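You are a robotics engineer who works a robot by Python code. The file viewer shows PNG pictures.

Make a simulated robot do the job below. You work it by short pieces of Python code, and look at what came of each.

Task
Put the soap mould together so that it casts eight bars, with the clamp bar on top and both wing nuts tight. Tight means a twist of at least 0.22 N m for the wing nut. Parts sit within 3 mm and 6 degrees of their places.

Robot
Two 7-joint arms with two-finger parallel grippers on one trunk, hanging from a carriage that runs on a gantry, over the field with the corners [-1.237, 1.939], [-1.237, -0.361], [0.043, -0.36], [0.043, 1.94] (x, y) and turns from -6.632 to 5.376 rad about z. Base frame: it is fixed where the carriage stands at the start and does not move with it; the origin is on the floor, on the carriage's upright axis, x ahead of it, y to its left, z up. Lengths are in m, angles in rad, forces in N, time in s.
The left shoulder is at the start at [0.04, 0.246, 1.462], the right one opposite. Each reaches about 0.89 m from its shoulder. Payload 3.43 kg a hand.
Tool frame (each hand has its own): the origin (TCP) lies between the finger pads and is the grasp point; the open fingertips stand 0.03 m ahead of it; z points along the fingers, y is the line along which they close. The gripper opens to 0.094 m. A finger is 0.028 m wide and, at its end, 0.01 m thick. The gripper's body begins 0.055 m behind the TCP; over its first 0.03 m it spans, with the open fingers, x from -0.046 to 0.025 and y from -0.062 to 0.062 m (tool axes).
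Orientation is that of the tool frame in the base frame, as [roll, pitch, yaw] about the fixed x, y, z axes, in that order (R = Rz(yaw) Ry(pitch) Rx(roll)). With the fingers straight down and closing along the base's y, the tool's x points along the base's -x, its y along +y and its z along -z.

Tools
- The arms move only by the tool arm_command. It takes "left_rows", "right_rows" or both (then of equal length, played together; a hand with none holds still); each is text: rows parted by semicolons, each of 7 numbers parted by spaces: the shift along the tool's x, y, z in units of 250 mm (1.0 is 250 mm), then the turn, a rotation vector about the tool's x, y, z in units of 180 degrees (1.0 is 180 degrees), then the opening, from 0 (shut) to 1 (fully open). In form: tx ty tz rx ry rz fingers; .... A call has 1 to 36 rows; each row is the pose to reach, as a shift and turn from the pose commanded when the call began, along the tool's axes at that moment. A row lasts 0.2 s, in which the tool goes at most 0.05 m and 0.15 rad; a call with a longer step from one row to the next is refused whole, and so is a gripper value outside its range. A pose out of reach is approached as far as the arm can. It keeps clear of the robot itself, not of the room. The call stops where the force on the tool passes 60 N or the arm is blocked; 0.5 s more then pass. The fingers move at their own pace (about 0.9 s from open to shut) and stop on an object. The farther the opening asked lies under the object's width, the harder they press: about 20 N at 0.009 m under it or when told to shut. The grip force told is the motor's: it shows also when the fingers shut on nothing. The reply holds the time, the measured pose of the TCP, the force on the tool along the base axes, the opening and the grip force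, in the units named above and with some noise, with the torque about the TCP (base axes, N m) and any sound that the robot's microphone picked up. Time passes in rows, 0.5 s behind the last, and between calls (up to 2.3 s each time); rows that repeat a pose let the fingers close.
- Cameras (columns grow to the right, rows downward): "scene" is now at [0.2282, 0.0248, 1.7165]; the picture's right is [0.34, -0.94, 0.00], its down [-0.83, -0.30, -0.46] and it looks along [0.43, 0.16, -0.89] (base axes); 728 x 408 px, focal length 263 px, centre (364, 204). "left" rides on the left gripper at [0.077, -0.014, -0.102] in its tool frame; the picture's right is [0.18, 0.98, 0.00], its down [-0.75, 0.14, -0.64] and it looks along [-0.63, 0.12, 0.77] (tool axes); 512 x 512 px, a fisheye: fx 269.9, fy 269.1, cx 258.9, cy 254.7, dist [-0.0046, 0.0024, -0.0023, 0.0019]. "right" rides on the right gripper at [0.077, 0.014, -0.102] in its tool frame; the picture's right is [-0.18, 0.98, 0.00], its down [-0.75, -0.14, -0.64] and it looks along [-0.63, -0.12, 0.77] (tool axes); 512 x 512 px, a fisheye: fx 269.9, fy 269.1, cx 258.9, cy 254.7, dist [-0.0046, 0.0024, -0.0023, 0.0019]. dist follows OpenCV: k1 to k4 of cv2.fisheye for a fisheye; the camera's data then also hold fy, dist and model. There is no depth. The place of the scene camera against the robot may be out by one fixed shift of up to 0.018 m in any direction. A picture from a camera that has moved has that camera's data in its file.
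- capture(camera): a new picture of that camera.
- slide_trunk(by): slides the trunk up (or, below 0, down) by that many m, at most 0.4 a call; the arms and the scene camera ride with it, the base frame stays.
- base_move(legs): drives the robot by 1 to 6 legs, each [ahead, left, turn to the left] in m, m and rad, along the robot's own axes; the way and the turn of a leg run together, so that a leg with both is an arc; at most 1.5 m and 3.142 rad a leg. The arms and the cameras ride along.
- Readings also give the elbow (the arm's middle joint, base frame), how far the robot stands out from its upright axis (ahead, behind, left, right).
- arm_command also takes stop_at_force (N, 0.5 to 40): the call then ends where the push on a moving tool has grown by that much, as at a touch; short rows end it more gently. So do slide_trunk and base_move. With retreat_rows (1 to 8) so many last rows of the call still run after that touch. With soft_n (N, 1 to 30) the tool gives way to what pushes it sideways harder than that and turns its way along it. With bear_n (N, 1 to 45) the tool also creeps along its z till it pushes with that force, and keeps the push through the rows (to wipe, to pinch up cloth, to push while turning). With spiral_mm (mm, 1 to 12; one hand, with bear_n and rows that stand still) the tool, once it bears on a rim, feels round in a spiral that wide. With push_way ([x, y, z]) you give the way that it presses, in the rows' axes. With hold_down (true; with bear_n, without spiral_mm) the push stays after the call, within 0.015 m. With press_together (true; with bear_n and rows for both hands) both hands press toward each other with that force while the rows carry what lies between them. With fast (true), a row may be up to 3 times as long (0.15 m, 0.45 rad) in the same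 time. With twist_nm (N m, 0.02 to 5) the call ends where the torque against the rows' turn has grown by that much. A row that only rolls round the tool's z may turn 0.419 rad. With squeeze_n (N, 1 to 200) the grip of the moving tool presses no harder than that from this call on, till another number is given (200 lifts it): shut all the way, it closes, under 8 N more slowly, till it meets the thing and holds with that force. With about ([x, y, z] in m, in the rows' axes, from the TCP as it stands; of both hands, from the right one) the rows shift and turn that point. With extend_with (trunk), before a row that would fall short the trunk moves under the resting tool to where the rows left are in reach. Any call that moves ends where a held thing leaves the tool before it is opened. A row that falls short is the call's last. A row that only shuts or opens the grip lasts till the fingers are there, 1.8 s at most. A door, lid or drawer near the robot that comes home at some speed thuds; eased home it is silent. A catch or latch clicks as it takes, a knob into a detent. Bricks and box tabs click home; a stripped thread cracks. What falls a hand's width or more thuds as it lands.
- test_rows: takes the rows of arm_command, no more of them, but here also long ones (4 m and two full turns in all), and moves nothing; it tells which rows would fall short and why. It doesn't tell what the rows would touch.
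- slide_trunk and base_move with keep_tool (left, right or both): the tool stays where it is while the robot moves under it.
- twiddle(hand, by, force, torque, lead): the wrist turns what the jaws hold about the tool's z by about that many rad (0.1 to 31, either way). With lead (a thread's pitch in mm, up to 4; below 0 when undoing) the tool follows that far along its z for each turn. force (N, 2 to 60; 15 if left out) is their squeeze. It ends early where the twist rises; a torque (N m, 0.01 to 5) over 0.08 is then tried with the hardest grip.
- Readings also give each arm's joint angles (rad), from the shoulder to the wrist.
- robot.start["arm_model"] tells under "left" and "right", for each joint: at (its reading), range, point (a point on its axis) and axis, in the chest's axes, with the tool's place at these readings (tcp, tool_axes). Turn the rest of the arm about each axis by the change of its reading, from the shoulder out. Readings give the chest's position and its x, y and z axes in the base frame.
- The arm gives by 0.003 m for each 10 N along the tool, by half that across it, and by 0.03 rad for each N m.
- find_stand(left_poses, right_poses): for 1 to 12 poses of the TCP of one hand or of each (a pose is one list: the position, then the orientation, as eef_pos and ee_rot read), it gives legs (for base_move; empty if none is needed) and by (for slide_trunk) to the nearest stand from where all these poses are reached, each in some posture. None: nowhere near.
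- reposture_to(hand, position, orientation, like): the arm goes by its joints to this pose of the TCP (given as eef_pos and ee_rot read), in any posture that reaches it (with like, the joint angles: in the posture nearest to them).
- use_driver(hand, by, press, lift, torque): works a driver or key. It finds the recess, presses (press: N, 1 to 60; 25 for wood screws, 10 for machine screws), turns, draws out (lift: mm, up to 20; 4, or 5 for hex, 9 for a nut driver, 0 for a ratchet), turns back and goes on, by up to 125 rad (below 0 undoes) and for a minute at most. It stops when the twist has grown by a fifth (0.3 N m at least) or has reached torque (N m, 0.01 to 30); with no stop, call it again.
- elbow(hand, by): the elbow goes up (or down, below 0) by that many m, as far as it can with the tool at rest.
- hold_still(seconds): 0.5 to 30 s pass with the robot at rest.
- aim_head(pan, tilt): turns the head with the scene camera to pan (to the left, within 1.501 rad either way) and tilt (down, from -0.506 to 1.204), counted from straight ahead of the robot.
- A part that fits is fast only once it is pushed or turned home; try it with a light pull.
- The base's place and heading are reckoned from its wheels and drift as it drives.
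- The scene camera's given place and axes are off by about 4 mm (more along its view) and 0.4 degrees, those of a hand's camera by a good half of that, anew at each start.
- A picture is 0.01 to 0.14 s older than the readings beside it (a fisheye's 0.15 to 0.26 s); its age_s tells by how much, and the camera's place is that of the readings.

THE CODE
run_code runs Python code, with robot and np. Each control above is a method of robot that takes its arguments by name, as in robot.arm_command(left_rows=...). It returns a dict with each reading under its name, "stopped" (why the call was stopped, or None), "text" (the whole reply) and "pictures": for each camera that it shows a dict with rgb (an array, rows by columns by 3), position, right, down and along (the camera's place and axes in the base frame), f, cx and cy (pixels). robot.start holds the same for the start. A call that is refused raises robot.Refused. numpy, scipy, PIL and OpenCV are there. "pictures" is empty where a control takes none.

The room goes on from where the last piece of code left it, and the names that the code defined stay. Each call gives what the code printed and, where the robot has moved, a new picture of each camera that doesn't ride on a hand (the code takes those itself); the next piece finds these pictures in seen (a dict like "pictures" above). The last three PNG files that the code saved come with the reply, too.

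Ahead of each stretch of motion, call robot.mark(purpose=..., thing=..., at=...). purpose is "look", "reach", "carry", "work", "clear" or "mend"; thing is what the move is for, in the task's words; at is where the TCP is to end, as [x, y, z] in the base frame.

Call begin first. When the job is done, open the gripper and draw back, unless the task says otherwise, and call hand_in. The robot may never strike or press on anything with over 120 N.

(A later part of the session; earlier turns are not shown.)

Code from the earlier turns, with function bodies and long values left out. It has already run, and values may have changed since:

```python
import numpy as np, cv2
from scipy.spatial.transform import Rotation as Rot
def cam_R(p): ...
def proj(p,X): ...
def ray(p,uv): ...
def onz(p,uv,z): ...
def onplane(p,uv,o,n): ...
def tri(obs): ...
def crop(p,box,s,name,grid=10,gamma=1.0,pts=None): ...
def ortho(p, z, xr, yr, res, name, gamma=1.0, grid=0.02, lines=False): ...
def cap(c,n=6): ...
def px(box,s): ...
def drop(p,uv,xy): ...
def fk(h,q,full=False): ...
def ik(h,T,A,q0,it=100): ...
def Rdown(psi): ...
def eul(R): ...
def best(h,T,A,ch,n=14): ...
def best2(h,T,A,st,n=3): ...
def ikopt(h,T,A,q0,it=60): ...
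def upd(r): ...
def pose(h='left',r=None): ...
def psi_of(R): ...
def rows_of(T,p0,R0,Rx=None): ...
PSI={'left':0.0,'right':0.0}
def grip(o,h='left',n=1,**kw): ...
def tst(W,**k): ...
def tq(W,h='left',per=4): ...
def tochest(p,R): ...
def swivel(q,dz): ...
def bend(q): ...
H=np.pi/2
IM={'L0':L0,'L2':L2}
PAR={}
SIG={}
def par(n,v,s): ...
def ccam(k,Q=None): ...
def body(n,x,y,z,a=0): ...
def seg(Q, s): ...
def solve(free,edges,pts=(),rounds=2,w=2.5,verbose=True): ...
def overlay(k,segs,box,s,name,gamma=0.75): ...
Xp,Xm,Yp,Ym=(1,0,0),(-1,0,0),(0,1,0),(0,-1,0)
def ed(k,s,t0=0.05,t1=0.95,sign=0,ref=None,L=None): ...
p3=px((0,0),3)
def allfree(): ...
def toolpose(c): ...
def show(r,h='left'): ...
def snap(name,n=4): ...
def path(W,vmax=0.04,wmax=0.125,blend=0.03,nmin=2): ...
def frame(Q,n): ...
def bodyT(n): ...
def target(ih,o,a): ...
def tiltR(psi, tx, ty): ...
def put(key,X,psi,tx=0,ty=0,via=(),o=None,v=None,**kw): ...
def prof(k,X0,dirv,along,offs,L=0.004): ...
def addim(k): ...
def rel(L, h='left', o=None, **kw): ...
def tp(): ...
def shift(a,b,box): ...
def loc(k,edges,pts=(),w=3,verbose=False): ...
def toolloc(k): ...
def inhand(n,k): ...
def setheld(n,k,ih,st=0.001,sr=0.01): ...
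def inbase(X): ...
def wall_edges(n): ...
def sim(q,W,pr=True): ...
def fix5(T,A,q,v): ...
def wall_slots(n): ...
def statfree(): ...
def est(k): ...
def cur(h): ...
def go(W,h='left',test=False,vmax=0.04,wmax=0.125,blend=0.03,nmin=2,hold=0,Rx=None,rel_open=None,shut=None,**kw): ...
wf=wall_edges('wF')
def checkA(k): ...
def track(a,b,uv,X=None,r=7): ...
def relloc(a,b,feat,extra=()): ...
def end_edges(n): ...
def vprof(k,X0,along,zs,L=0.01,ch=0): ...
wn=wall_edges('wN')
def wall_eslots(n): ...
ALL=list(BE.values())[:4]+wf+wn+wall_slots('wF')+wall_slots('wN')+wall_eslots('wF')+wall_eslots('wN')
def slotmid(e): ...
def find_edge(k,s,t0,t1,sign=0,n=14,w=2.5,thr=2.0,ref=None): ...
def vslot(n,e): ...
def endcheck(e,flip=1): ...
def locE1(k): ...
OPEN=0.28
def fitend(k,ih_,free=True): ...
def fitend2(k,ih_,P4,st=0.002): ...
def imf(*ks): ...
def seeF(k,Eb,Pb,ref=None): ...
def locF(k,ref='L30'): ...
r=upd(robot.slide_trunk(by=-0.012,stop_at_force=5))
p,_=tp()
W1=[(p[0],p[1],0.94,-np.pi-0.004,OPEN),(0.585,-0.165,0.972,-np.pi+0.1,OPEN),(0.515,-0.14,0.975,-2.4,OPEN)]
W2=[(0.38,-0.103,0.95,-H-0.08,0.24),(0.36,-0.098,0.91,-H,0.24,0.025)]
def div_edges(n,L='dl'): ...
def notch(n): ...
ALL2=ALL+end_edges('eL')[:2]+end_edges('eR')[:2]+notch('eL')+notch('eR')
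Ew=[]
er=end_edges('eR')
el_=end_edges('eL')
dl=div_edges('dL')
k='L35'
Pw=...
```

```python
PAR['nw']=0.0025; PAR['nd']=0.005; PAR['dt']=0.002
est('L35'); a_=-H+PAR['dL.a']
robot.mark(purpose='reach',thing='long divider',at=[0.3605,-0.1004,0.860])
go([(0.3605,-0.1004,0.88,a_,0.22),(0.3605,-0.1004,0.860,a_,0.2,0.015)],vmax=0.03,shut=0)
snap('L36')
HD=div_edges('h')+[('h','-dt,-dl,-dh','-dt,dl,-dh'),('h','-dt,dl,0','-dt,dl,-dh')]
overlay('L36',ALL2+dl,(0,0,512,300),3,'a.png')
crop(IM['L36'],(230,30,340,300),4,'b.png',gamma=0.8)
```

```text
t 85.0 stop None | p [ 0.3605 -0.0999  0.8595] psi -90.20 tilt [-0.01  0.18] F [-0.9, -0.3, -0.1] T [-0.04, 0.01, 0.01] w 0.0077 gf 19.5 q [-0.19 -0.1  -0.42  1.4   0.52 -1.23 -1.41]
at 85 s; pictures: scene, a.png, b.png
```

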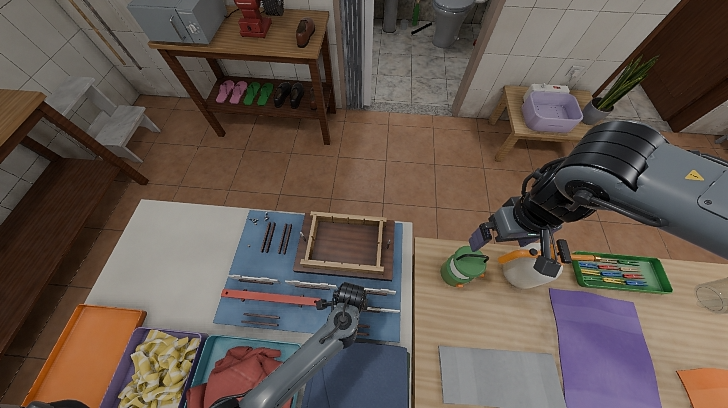

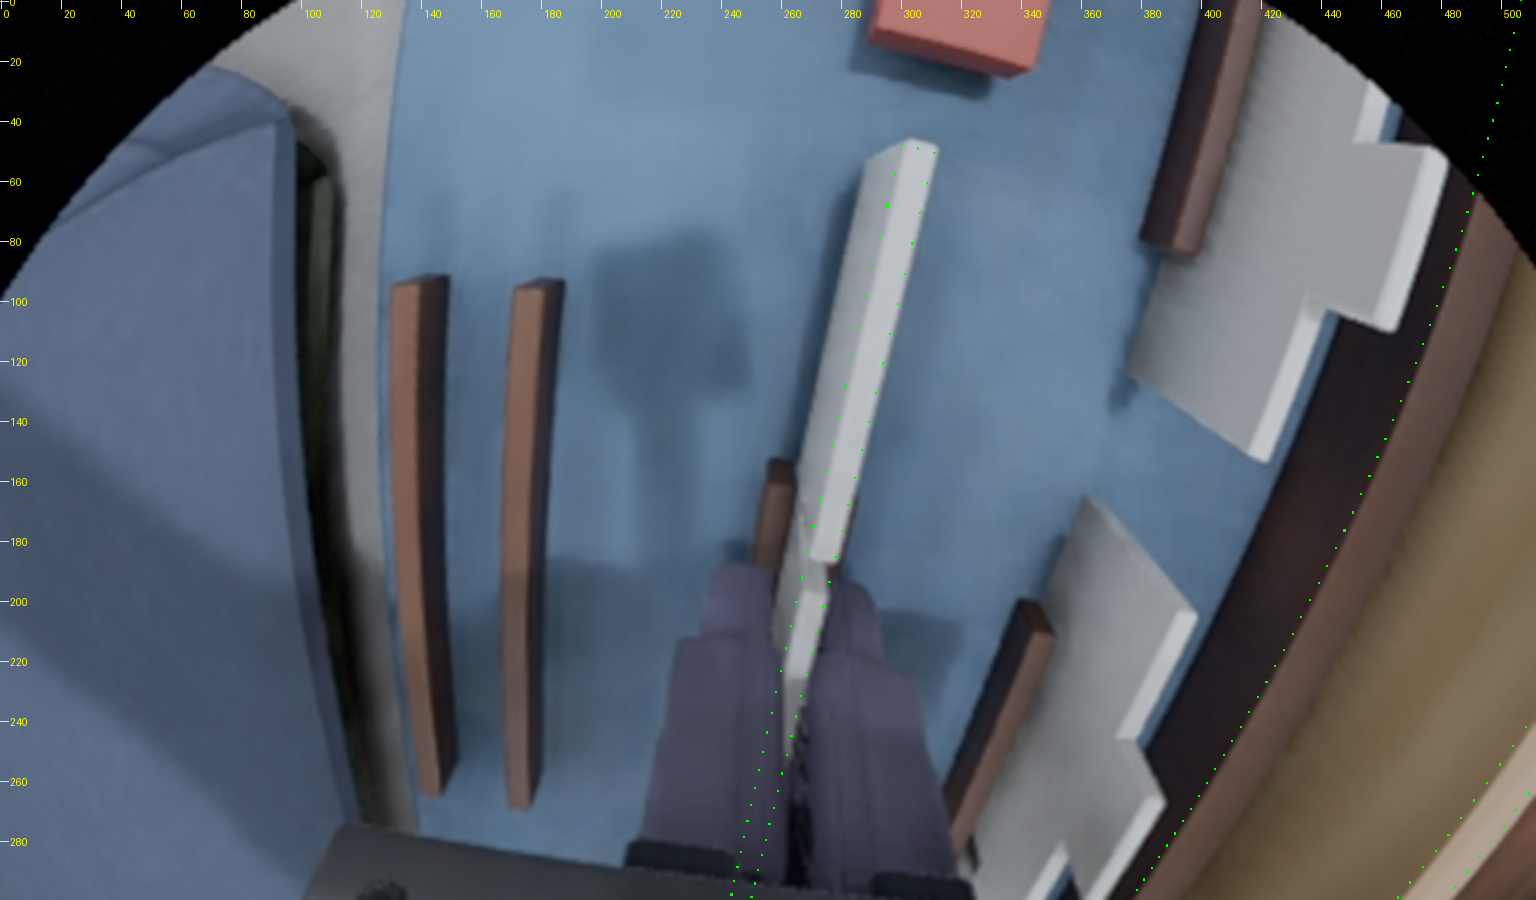

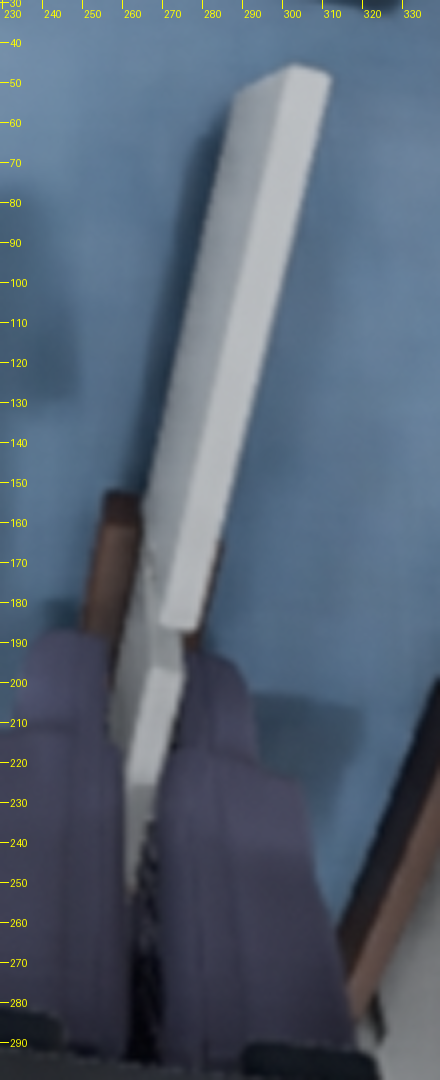

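```python
k='L36'; Eb=[]; ed(k,'near',.3,.62,1,Xp,Eb); loc(k,Eb)
pq=px((230,30),4)
def fitdiv(k,ih_,P,st=0.001,L='dl',verbose=True):
    fr=setheld('h',k,ih_,st=st,sr=0.004); Eh=[]
    ed(k,HD[0],.76,.98,-1,Xp,Eh); ed(k,HD[0],.66,.72,-1,Xp,Eh); ed(k,HD[1],.77,.98,1,Xp,Eh); ed(k,HD[4],.72,.98,1,Xp,Eh); ed(k,HD[2],.3,.7,-1,Yp,Eh); ed(k,HD[5],.15,.85,-1,Yp,Eh)
    solve(fr,Eh,[(k,'h',e,uv) for e,uv in P],rounds=3,w=2.5,verbose=verbose)
    o=inhand('h',k); print(o[0],np.degrees(Rot.from_matrix(o[1]).as_euler('xyz'))); return o
ihD0=inhand('dL',k); print(ihD0[0],np.degrees(Rot.from_matrix(ihD0[1]).as_euler('xyz')))
ihD=fitdiv(k,ihD0,[('0,sp+nw',pq(178,627)),('0,sp-nw',pq(170,667))])
def notchbot(n): return frame(PAR,n)(0,-PAR['et']+PAR['nd'])
Gd=(notchbot('eL')+notchbot('eR'))/2; print(Gd,notchbot('eL'),notchbot('eR'))
keyD=ihD[0]+ihD[1]@np.array([0,0,-PAR['dh']]); print(keyD)
p,_=tp(); v_=notchbot('eL')-notchbot('eR'); aD=np.arctan2(-v_[0],v_[1])
robot.mark(purpose='carry',thing='long divider',at=[Gd[0],Gd[1]+0.03,0.889])
put(keyD,Gd+[0,0,0.004],-H+aD,0.0,0.15,via=[(p[0],p[1],0.882,a_,0,0.012),(0.365,-0.098,0.945,a_,0),(0.45,-0.065,0.968,a_,0),(0.565,-0.022,0.966,-H+aD,0),(Gd[0],Gd[1]+0.0305,0.955,-H+aD,0,0.015)],v=0.008,blend=0.02,hold=2)
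snap('L37'); setheld('h','L37',ihD)
overlay('L37',ALL2+HD,(0,0,512,300),3,'a.png')
overlay('L37',ALL2+HD,(255,20,335,100),12,'b.png')
```

```text
[-0.0304  0.0005  0.0005] [179.8573   0.0187  89.962 ]
L36 ('h', 'dt,-dl', 'dt,dl') 14 med 0.21 sd 0.14
L36 ('h', 'dt,-dl', 'dt,dl') 14 med 0.10 sd 0.14
L36 ('h', '-dt,-dl', '-dt,dl') 14 med 0.00 sd 0.09
L36 ('h', '-dt,-dl,-dh', '-dt,dl,-dh') 14 med 0.06 sd 0.45
L36 ('h', '-dt,dl', 'dt,dl') 14 med -0.16 sd 0.03
L36 ('h', '-dt,dl,0', '-dt,dl,-dh') 14 med 0.22 sd 0.06
('L36', 'h', '0,sp+nw') [-0.02 -0.19]
('L36', 'h', '0,sp-nw') [-0.46  0.01]
h.x 360.05±0.13; h.y -129.45±0.07; h.z 858.88±0.34; h.rx -3.38±3.23; h.ry -1.95±1.98; h.a -5.13±1.47
[-0.0294  0.0001  0.0005] [179.6639   0.1306  90.0478]
[ 0.5727 -0.0494  0.8886] [0.573  0.0714 0.8886] [ 0.5723 -0.1703  0.8886]
[-0.0297  0.0002  0.0505]
t 88.1 stop None | p [ 0.5732 -0.0189  0.9425] psi -90.16 tilt [-0.02  0.23] F [-0.1, -0.2, -0.3] T [0.02, -0.03, 0.02] w 0.0077 gf 19.5 q [ 0.23 -0.06 -0.08  1.23  0.44 -1.46 -1.67]
   key at [ 0.5733 -0.0484  0.8919] err mm [ 0.65  0.98 -0.74] dpsi -0.00
at 88 s; pictures: scene, a.png, b.png
```

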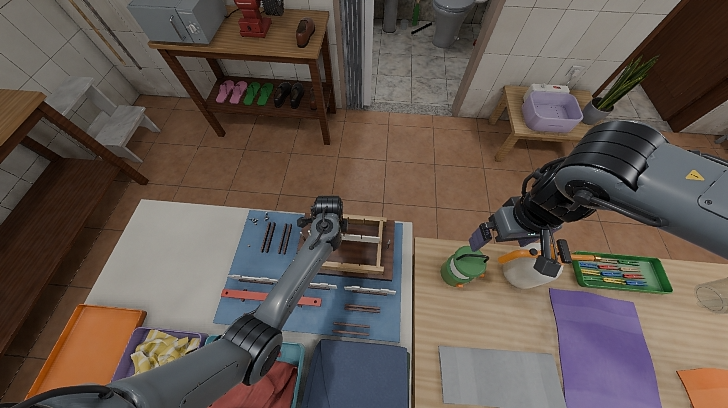

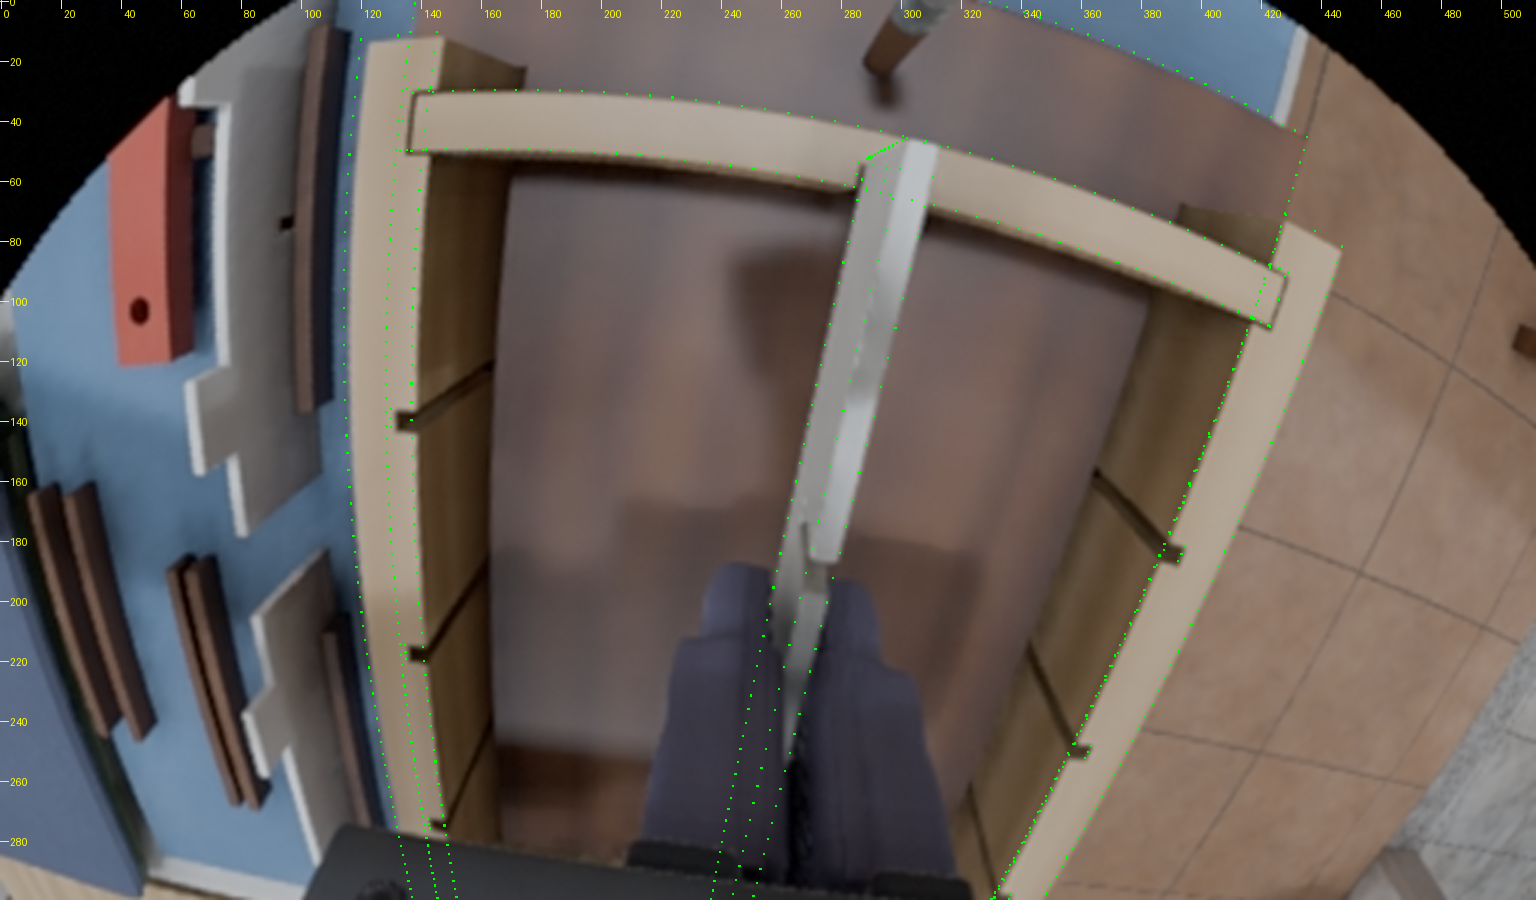

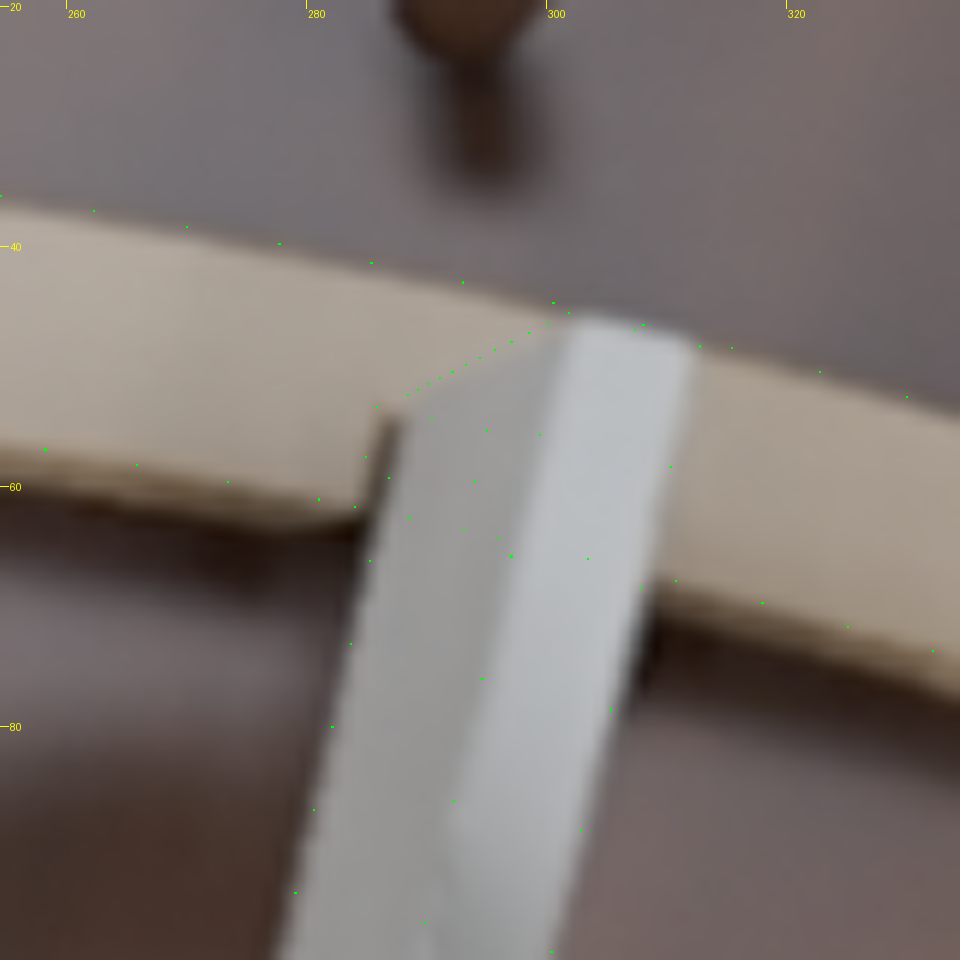

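```python
def seeD(k,Eb,Pb,ref=None):
    ed(k,wn[0],.3,.88,-1,Xp,Eb); ed(k,wn[1],.3,.97,1,Xp,Eb); ed(k,wf[0],.12,.68,1,Xp,Eb); ed(k,wf[1],.03,.7,-1,Xp,Eb); ed(k,wn[2],.2,.8,-1,Yp,Eb); ed(k,wf[3],.2,.8,-1,Yp,Eb)
    ed(k,el_[0],.06,.45,-1,Yp,Eb); ed(k,el_[0],.6,.95,-1,Yp,Eb); ed(k,el_[1],.06,.45,1,Yp,Eb); ed(k,el_[1],.6,.92,1,Yp,Eb); ed(k,'left',.68,.95,0,None,Eb)
    for e in ('0','sp'): ed(k,vslot('wN',e),.15,.85,'r',None,Eb)
    for e in ('0','-sp'): ed(k,vslot('wF',e),.15,.85,'r',None,Eb)
pb=px((255,20),12)
seeD('L37',Ew,Pw); Pw.append(('L37','eL','-nw,-et+nd',pb(384,415)))
ed('L37',notch('eL')[1],.2,.8,-1,Xp,Ew)
solve(imf('L34','L35','L37')+[n+'.'+a for n in ('wF','wN','eR','eL') for a in 'xya'],Ew,Pw,rounds=2,w=3,verbose=False)
k='L37'; fr=setheld('h',k,ihD,st=0.0005,sr=0.003); Eh=[]
ed(k,HD[0],.76,.93,-1,Xp,Eh); ed(k,HD[0],.66,.72,-1,Xp,Eh); ed(k,HD[1],.86,.98,1,Xp,Eh); ed(k,HD[4],.72,.95,1,Xp,Eh); ed(k,HD[2],.3,.7,-1,Yp,Eh)
solve(fr,Eh,[(k,'h','0,sp+nw',track('L36',k,pq(178,627),r=4))],rounds=2,w=2)
ihD2=inhand('h',k); print(ihD2[0],np.degrees(Rot.from_matrix(ihD2[1]).as_euler('xyz')))
def divcheck():
    f=frame(PAR,'h'); print('left end - slot',np.round((f(0,PAR['dl'],-PAR['dh'])-notchbot('eL'))*1e3,2),'right end - slot',np.round((f(0,-PAR['dl'],-PAR['dh'])-notchbot('eR'))*1e3,2))
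divcheck(); setheld('h',k,ihD); divcheck()
overlay('L37',ALL2+HD,(255,20,335,100),10,'b.png')
```

```text
wF.x 663.45±0.19; wF.y -49.61±0.15; wF.a 3142.83±1.35; wN.x 482.52±0.14; wN.y -49.70±0.14; wN.a 3.93±1.20; eR.x 572.36±0.22; eR.y -171.31±0.18; eR.a 3139.10±3.47; eL.x 572.58±0.21; eL.y 72.69±0.14; eL.a 1.67±1.44
L37 ('h', 'dt,-dl', 'dt,dl') 14 med 0.14 sd 0.16
L37 ('h', 'dt,-dl', 'dt,dl') 14 med 0.04 sd 0.17
L37 ('h', '-dt,-dl', '-dt,dl') 9 med -0.21 sd 0.58
L37 ('h', '-dt,-dl,-dh', '-dt,dl,-dh') 14 med 0.08 sd 0.09
L37 ('h', '-dt,dl', 'dt,dl') 14 med -0.01 sd 0.00
('L37', 'h', '0,sp+nw') [-0.53 -0.21]
h.x 572.18±0.13; h.y -47.67±0.07; h.z 942.64±0.32; h.rx -0.78±2.80; h.ry -1.16±1.79; h.a -4.95±1.46
[-0.0294  0.      0.0005] [179.6848   0.0955  90.1222]
left end - slot [0.25 1.03 3.91] right end - slot [-0.72  2.18  4.1 ]
left end - slot [0.19 0.96 3.81] right end - slot [-0.47  2.11  4.08]
at 88 s; pictures: b.png
```

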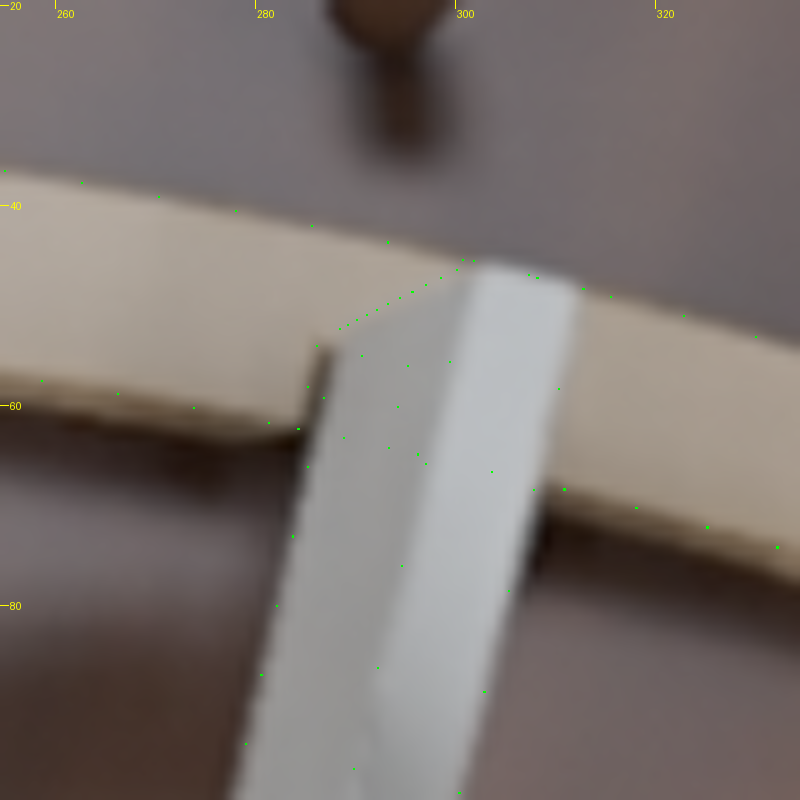

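```python
ihD=((ihD[0]+ihD2[0])/2,ihD[1]@Rot.from_rotvec(Rot.from_matrix(ihD[1].T@ihD2[1]).as_rotvec()/2).as_matrix())
c_=(0.1,-1.2,-1.8,0.19); rel([tuple(0.7*np.array(c_)),c_,c_,c_])
def locD(k,ref='L37'):
    Eb=[]; seeD(k,Eb,[]); loc(k,Eb,w=3.5)
    print('moved',(toolloc(k)[0]-toolloc(ref)[0])*1e3,np.degrees(Rot.from_matrix(toolloc(k)[1]@toolloc(ref)[1].T).as_rotvec()))
    setheld('h',k,ihD); divcheck()
snap('L38'); locD('L38')
overlay('L38',ALL2+HD,(255,20,335,100),10,'b.png')
```

```text
t 89.0 stop None | p [ 0.5723 -0.0201  0.9418] psi -89.69 tilt [-0.02  0.22] F [0.2, -0.3, -0.2] T [0.01, 0.01, 0.01] w 0.0077 gf 20.6 q [ 0.23 -0.07 -0.08  1.23  0.45 -1.45 -1.66]

moved [ 0.2573 -1.5238 -1.743 ] [-0.0152 -0.0011  0.5184]
left end - slot [-0.34 -0.54  2.09] right end - slot [1.02 0.61 2.39]
at 89 s; pictures: scene, b.png
```

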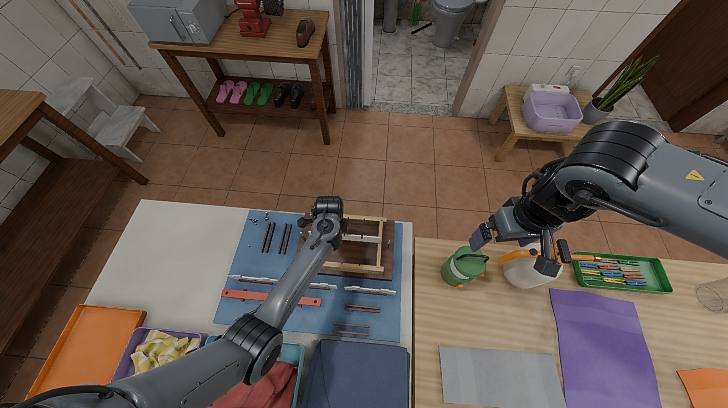

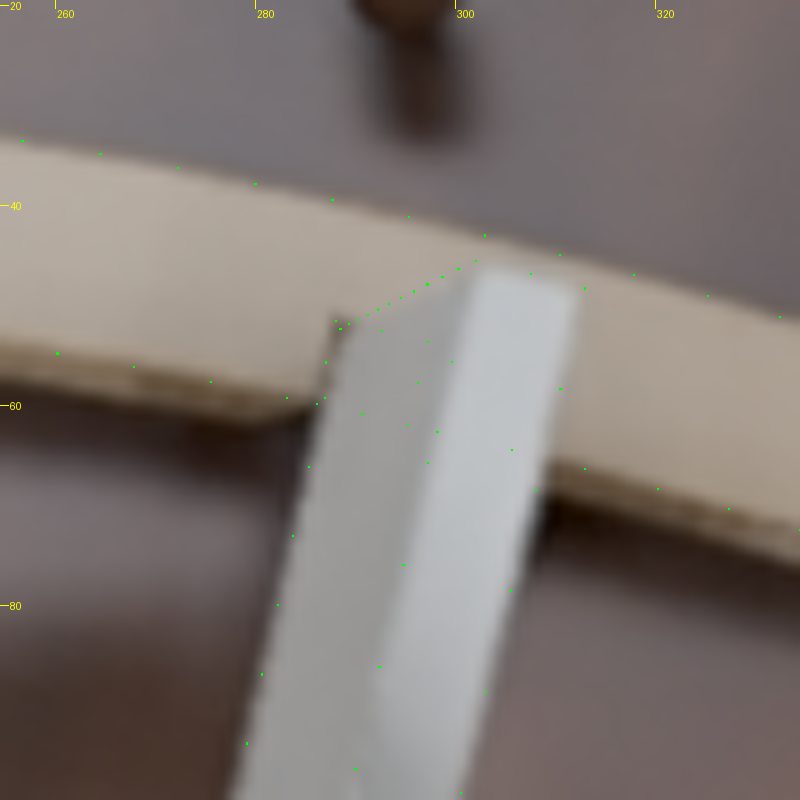

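```python
c_=(0,0,-0.7,-0.27); rel([c_,c_,c_])
snap('L39'); locD('L39')
```

```text
t 89.7 stop None | p [ 0.573  -0.0188  0.9402] psi -89.68 tilt [-0.   0.2] F [0.8, 0.4, -0.4] T [0.0, 0.01, 0.02] w 0.0077 gf 20.0 q [ 0.23 -0.07 -0.08  1.22  0.44 -1.45 -1.66]

moved [ 0.1241 -1.2933 -2.984 ] [-0.0681  0.0041  0.5128]
left end - slot [-0.47 -0.36  0.77] right end - slot [0.87 0.79 1.28]
at 90 s; pictures: scene
```

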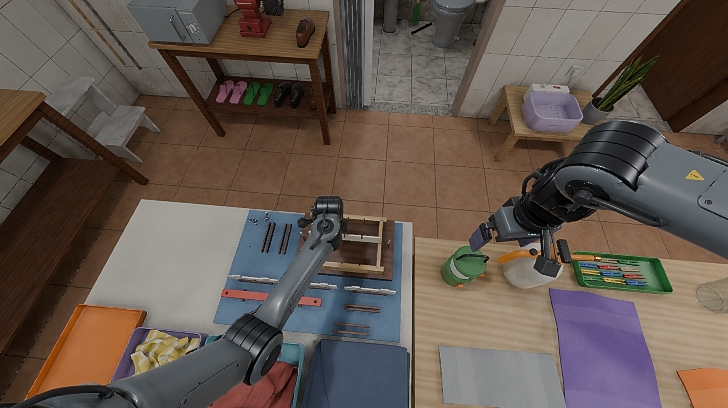

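```python
zs_=[0,0,0.4,1.0,1.8,2.8,4,5.5,8,12,17,22,27,32,37,42,46,49,51,52.5,54,55.5]
rel([(0,-0.1,-z,-0.16) for z in zs_],stop_at_force=5)
```

```text
t 94.7 stop stopped in row 22 (left hand): the force on the tool changed by as much as was asked; the commanded pose now lies on the row's line, as far along as the tool got | p [ 0.5734 -0.0199  0.8896] psi -90.14 tilt [0.02 0.2 ] F [0.9, 0.7, 0.6] T [-0.1, 0.01, 0.02] w 0.0077 gf 20.4 q [ 0.28 -0.1   0.    1.01  0.36 -1.28 -1.64]
    ["stopped in row 22 (left hand): the force on the tool changed by as much as was asked; the commanded pose now lies on the row's line, as far along as the tool got"]
at 95 s; pictures: scene
```

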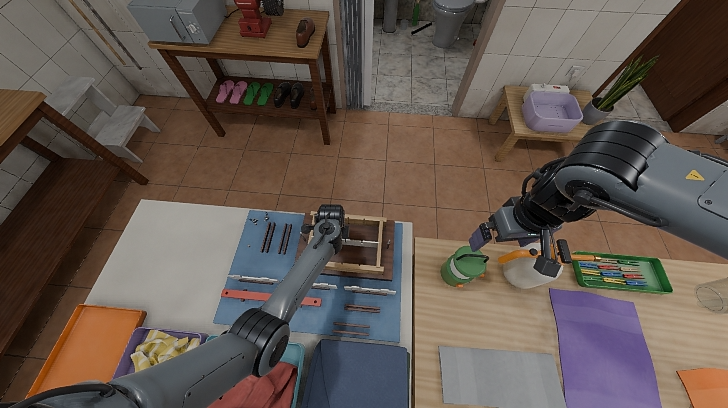

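```python
snap('L40')
p,_=tp(); PSI['left']=-H
robot.mark(purpose='clear',thing='long divider',at=[0.55,-0.035,0.95])
go([(p[0],p[1],0.93,-H,0.2),(0.555,-0.032,0.952,-H,0.2),(0.44,-0.112,0.945,-H,0.22),(0.419,-0.125,0.915,-H,0.22,0.025)],rel_open=0.2,hold=1)
snap('L41')
body('dS',0.5726,-0.0493,PAR['base.z']+0.05,-0.002)
par('cl',0.0865,0.002); par('t0',0.036,0.003); par('t1',0.064,0.003); par('th',0.012,0.003)
for n,y in (('c1',0.254),('c2',0.052),('c3',-0.150)): body(n,0.419,y,0.8587)
def cross_edges(n):
    o=[]
    for s_ in ('dt','-dt'):
        o+=[(n,s_+',t1',s_+',cl'),(n,s_+',t0,th',s_+',t1,th'),(n,s_+',-t0',s_+',t0'),(n,s_+',-t1,th',s_+',-t0,th'),(n,s_+',-cl',s_+',-t1')]
    return o+[(n,'-dt,cl','dt,cl'),(n,'-dt,-cl','dt,-cl'),(n,'-dt,t1,th','dt,t1,th'),(n,'-dt,t0,th','dt,t0,th'),(n,'-dt,cl,0','-dt,cl,-dh'),(n,'-dt,-cl,-dh','-dt,cl,-dh')]
ALL3=ALL2+div_edges('dS')
overlay('L40',ALL3,(0,0,512,300),3,'a.png')
overlay('L41',ALL3+cross_edges('c3')+cross_edges('c2'),(0,0,512,300),3,'b.png')
overlay('L17',cross_edges('c3')+cross_edges('c2'),(100,0,300,300),4,'c.png')
```

```text
t 98.0 stop None | p [ 0.4196 -0.1239  0.9133] psi -90.11 tilt [-0.22 -0.03] F [0.2, -1.3, 0.1] T [-0.01, 0.0, -0.01] w 0.0209 gf 0.1 q [-0.04 -0.09 -0.47  1.42  0.6  -1.4  -1.45]
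at 98 s; pictures: scene, a.png, b.png, c.png
```

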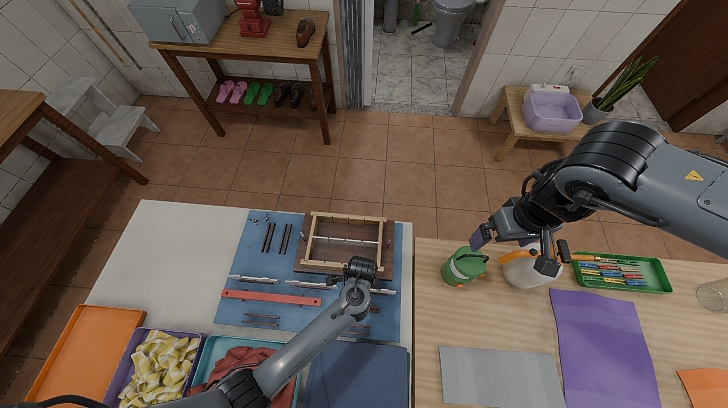

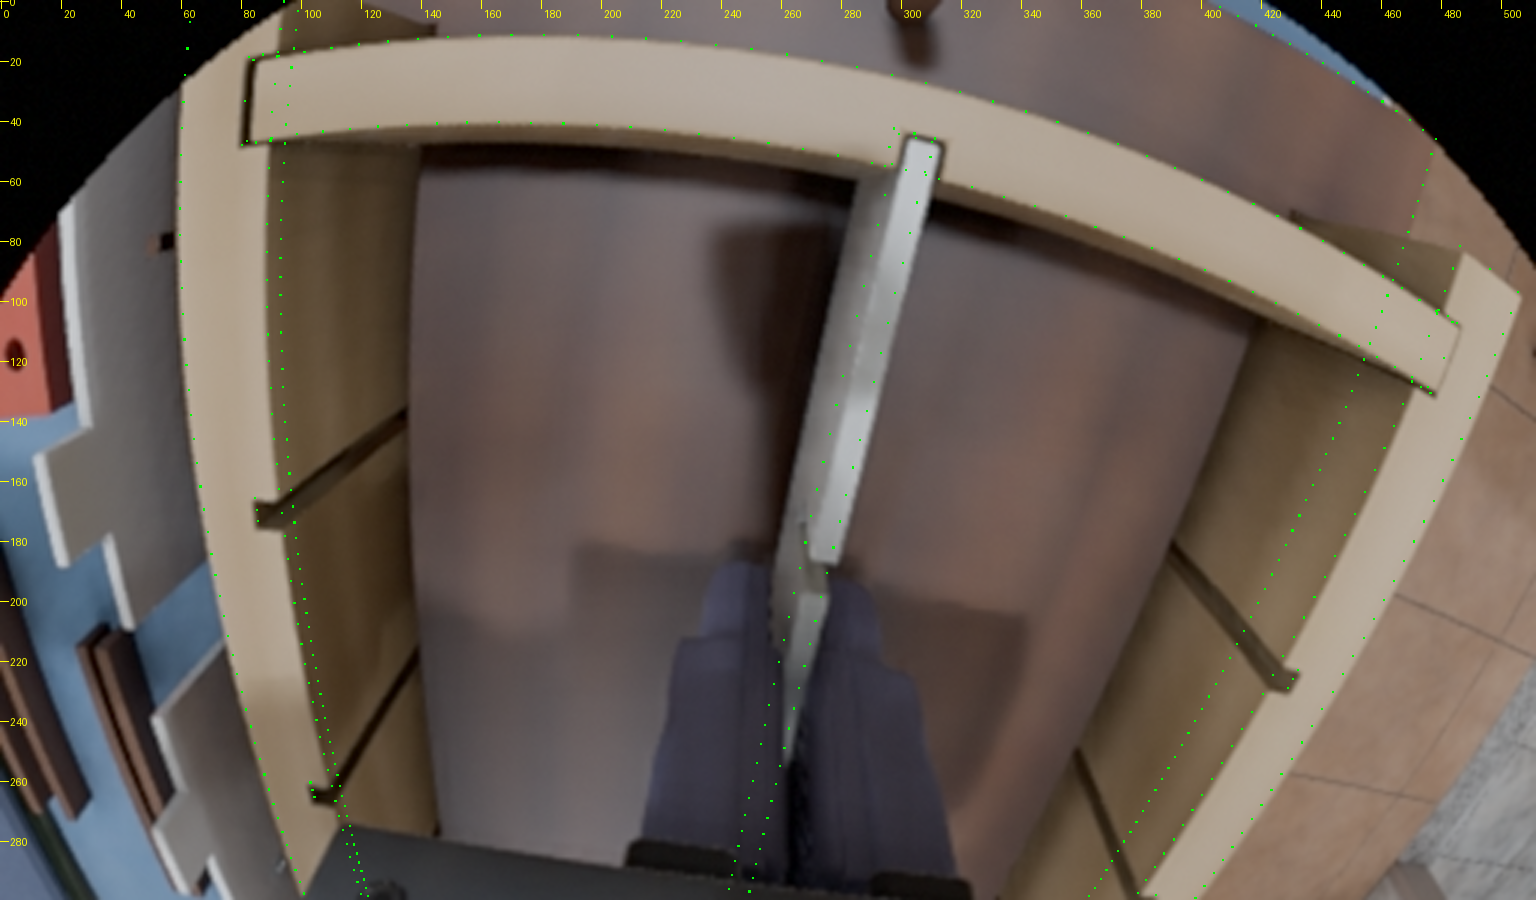

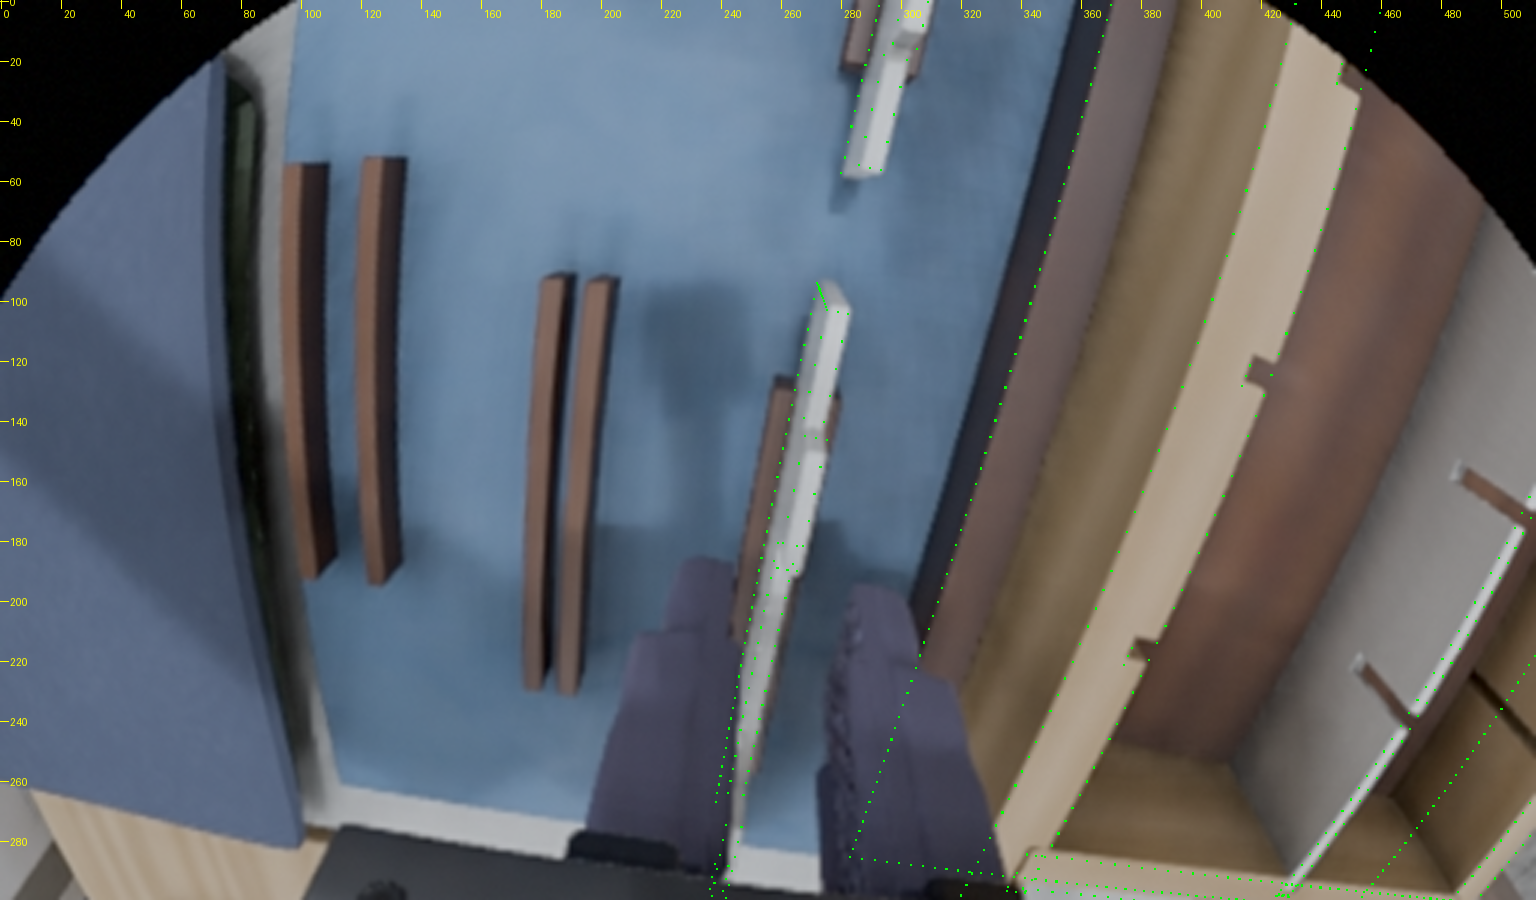

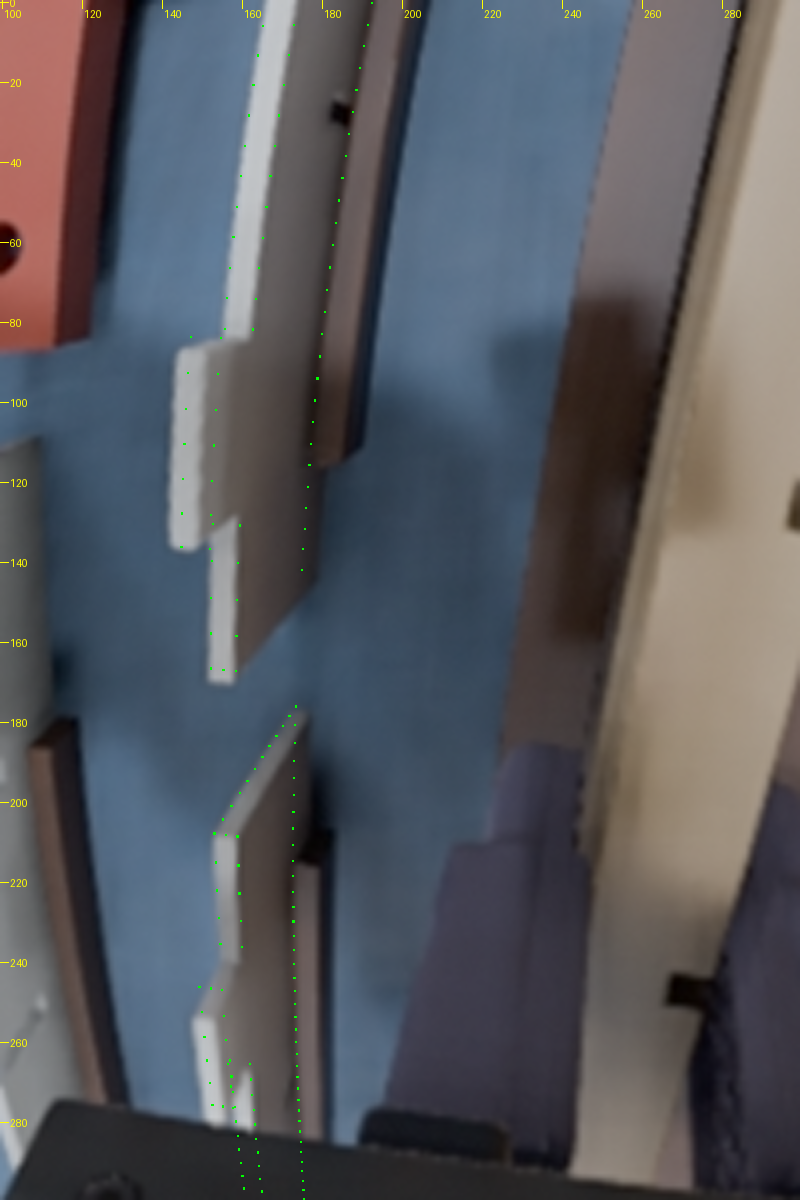

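```python
pc=px((100,0),4); ds=div_edges('dS'); PAR['th']=0.016; SIG['th']=(0.016,0.003)
Ec=[];Pc=[]
Pc+=[('L17','c2','0,-t0,th',pc(191,346)),('L17','c2','0,-t1,th',pc(185,549)),('L17','c2','0,-cl',pc(221,682)),('L17','c3','0,cl',pc(226,835)),('L17','c3','0,t1,th',pc(203,1018)),
('L41','c3','0,cl',p3(839,305)),('L41','c3','0,t1,th',p3(816,450)),('L41','c3','0,t0,th',p3(789,573)),('L41','c2','0,-cl',p3(872,175)),
('L35','c3','0,cl',p3(1092,500)),('L35','c3','0,t1,th',p3(1072,637)),('L35','c3','0,t0,th',p3(1032,732)),('L35','c2','0,-cl',p3(1135,380)),('L35','c2','0,-t1,th',p3(1212,275)),('L35','c2','0,-t0,th',p3(1247,150)),
('L41','dS','0,0',p3(1527,517)),('L41','dS','0,-sp',p3(1410,722)),('L41','wN','wt-sd,0',p3(1249,368)),('L41','wN','wt-sd,-sp',p3(1132,648)),('L22','c2','0,cl',p3(785,79)),('L14','c2','0,cl',p3(443,119))]
k='L41'; c3e=cross_edges('c3'); c2e=cross_edges('c2')
ed(k,'near',.2,.65,1,Xp,Ec); ed(k,wn[1],.12,.68,1,Xp,Ec); ed(k,wn[0],.12,.65,-1,Xp,Ec); ed(k,ds[0],.03,.48,-1,Xp,Ec); ed(k,ds[1],.03,.48,1,Xp,Ec); ed(k,er[1],.55,.9,-1,Yp,Ec)
ed(k,c3e[0],.15,.85,-1,Xp,Ec); ed(k,c3e[2],.1,.85,-1,Xp,Ec)
ed('L17',c2e[2],.05,.6,-1,Xp,Ec); ed('L17',c2e[7],.05,.6,1,Xp,Ec)
k='L40'; ed(k,wn[0],.5,.88,-1,Xp,Ec); ed(k,wn[1],.45,.88,1,Xp,Ec); ed(k,wf[0],.12,.48,1,Xp,Ec); ed(k,wf[1],.03,.48,-1,Xp,Ec); ed(k,el_[0],.06,.95,-1,Yp,Ec); ed(k,el_[1],.06,.4,1,Yp,Ec); ed(k,el_[1],.6,.92,1,Yp,Ec); ed(k,ds[0],.77,.97,-1,Xp,Ec); ed(k,ds[2],.3,.7,-1,Yp,Ec)
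for e in ('0','sp'): ed(k,vslot('wN',e),.15,.85,'r',None,Ec)
for e in ('0','-sp'): ed(k,vslot('wF',e),.15,.85,'r',None,Ec)
Pc+=[(k,'dS','0,sp+nw',p3(823,562)),(k,'dS','0,sp-nw',p3(816,593)),(k,'eL','0,-et+nd',p3(925,137))]
for n in ('wF','wN','eL','eR'):
    for a,s_ in (('x',0.0003),('y',0.0003),('a',0.0015)): SIG[n+'.'+a]=(PAR[n+'.'+a],s_)
SIG['dS.x']=(0.5726,0.0005); SIG['dS.y']=(-0.0493,0.0005); SIG['dS.a']=(-0.001,0.003)
solve(imf('L40','L41')+[n+'.'+a for n in ('wF','wN','eL','dS','c2','c3') for a in 'xya']+['c2.z','c3.z','cl','t0','t1','th'],Ec,Pc,rounds=3,w=3)
overlay('L41',ALL3+c3e+c2e,(220,0,330,300),4,'b.png')
```

```text
L41 ('base', '-ax,-ay', '-ax,ay') 13 med 0.10 sd 0.06
L41 ('wN', '-wt,-wl', '-wt,wl') 14 med -0.00 sd 0.14
L41 ('wN', 'wt,-wl', 'wt,wl') 14 med -0.00 sd 0.17
L41 ('dS', 'dt,-dl', 'dt,dl') 14 med -0.10 sd 0.10
L41 ('dS', '-dt,-dl', '-dt,dl') 14 med 0.20 sd 0.10
L41 ('eR', '-el,-et', 'el,-et') 14 med 0.06 sd 0.10
L41 ('c3', 'dt,t1', 'dt,cl') 14 med -0.15 sd 0.07
L41 ('c3', 'dt,-t0', 'dt,t0') 14 med -0.00 sd 0.16
L17 ('c2', 'dt,-t0', 'dt,t0') 14 med 0.10 sd 0.09
L17 ('c2', '-dt,-t0', '-dt,t0') 14 med -0.10 sd 0.07
L40 ('wN', 'wt,-wl', 'wt,wl') 13 med 0.00 sd 0.16
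L40 ('wN', '-wt,-wl', '-wt,wl') 14 med 0.10 sd 0.11
L40 ('wF', 'wt,-wl', 'wt,wl') 14 med 0.09 sd 0.20
L40 ('wF', '-wt,-wl', '-wt,wl') 14 med -0.00 sd 0.05
L40 ('eL', '-el,et', 'el,et') 14 med 0.24 sd 0.24
L40 ('eL', '-el,-et', 'el,-et') 14 med -0.06 sd 0.12
L40 ('eL', '-el,-et', 'el,-et') 14 med -0.10 sd 0.07
L40 ('dS', 'dt,-dl', 'dt,dl') 14 med -0.09 sd 0.14
L40 ('dS', '-dt,dl', 'dt,dl') 14 med -0.03 sd 0.00
L40 ('wN', 'wt,0,0', 'wt,0,-hh') 14 med 0.39 sd 0.10
L40 ('wN', 'wt,sp,0', 'wt,sp,-hh') 9 med -0.34 sd 0.81
L40 ('wF', 'wt,0,0', 'wt,0,-hh') 14 med 0.01 sd 0.13
L40 ('wF', 'wt,-sp,0', 'wt,-sp,-hh') 12 med -0.39 sd 0.86
('L17', 'c2', '0,-t0,th') [0.4  1.07]
('L17', 'c2', '0,-t1,th') [-0.15  0.06]
('L17', 'c2', '0,-cl') [0.42 0.32]
('L17', 'c3', '0,cl') [-0.38  0.22]
('L17', 'c3', '0,t1,th') [ 0.29 -0.03]
('L41', 'c3', '0,cl') [0.56 0.1 ]
('L41', 'c3', '0,t1,th') [0.16 0.62]
('L41', 'c3', '0,t0,th') [0.26 0.56]
('L41', 'c2', '0,-cl') [-0.04 -1.09]
('L35', 'c3', '0,cl') [ 0.15 -1.04]
('L35', 'c3', '0,t1,th') [ 0.3  -0.34]
('L35', 'c3', '0,t0,th') [-0.51 -0.06]
('L35', 'c2', '0,-cl') [0.13 0.01]
('L35', 'c2', '0,-t1,th') [-0.7  -0.05]
('L35', 'c2', '0,-t0,th') [ 0.33 -0.6 ]
('L41', 'dS', '0,0') [-0.4  0.3]
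('L41', 'dS', '0,-sp') [-0.26  0.02]
('L41', 'wN', 'wt-sd,0') [-0.05 -0.09]
('L41', 'wN', 'wt-sd,-sp') [-0.23  0.06]
('L22', 'c2', '0,cl') [0.2  0.31]
('L14', 'c2', '0,cl') [-0.51 -0.06]
('L40', 'dS', '0,sp+nw') [ 0.1  -0.24]
('L40', 'dS', '0,sp-nw') [-0.03 -0.35]
('L40', 'eL', '0,-et+nd') [-0.41 -0.05]
wF.x 663.30±0.21; wF.y -49.17±0.21; wF.a 3142.77±1.31; wN.x 482.40±0.12; wN.y -49.68±0.15; wN.a 2.27±1.07; eL.x 573.23±0.18; eL.y 72.73±0.15; eL.a 3.14±1.01; dS.x 573.14±0.17; dS.y -49.38±0.15; dS.a -2.74±1.60; c2.x 418.79±0.09; c2.y 49.91±0.13; c2.a 1.43±1.58; c3.x 418.80±0.17; c3.y -150.32±0.21; c3.a 0.83±2.09; c2.z 858.78±0.23; c3.z 858.70±0.32; cl 86.61±0.13; t0 35.16±0.18; t1 60.95±0.18; th 15.64±0.26
at 98 s; pictures: b.png
```

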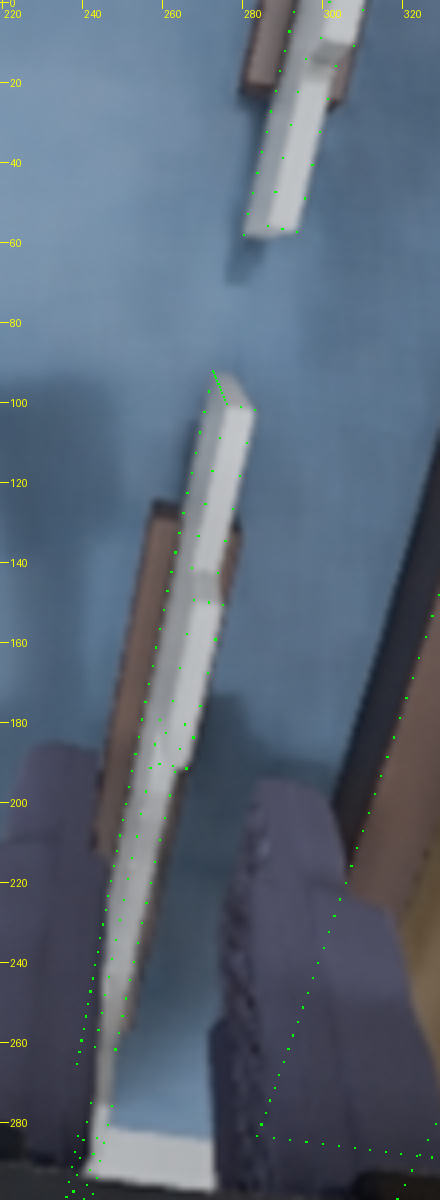

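```python
est('L41'); a_=-H+0.0015
robot.mark(purpose='reach',thing='cross divider',at=[0.4188,-0.128,0.860])
go([(0.4188,-0.128,0.88,a_,0.2),(0.4188,-0.128,0.860,a_,0.19,0.015)],vmax=0.03,shut=0)
snap('L42')
HC=cross_edges('h')
overlay('L42',c3e,(230,60,330,300),5,'a.png',gamma=0.9)
```

```text
t 99.5 stop None | p [ 0.4182 -0.1275  0.8611] psi -90.05 tilt [0.11 0.06] F [-0.4, 0.7, 1.3] T [-0.01, -0.01, 0.0] w 0.0084 gf 19.4 q [-0.01 -0.17 -0.36  1.22  0.49 -1.22 -1.42]
at 100 s; pictures: scene, a.png
```

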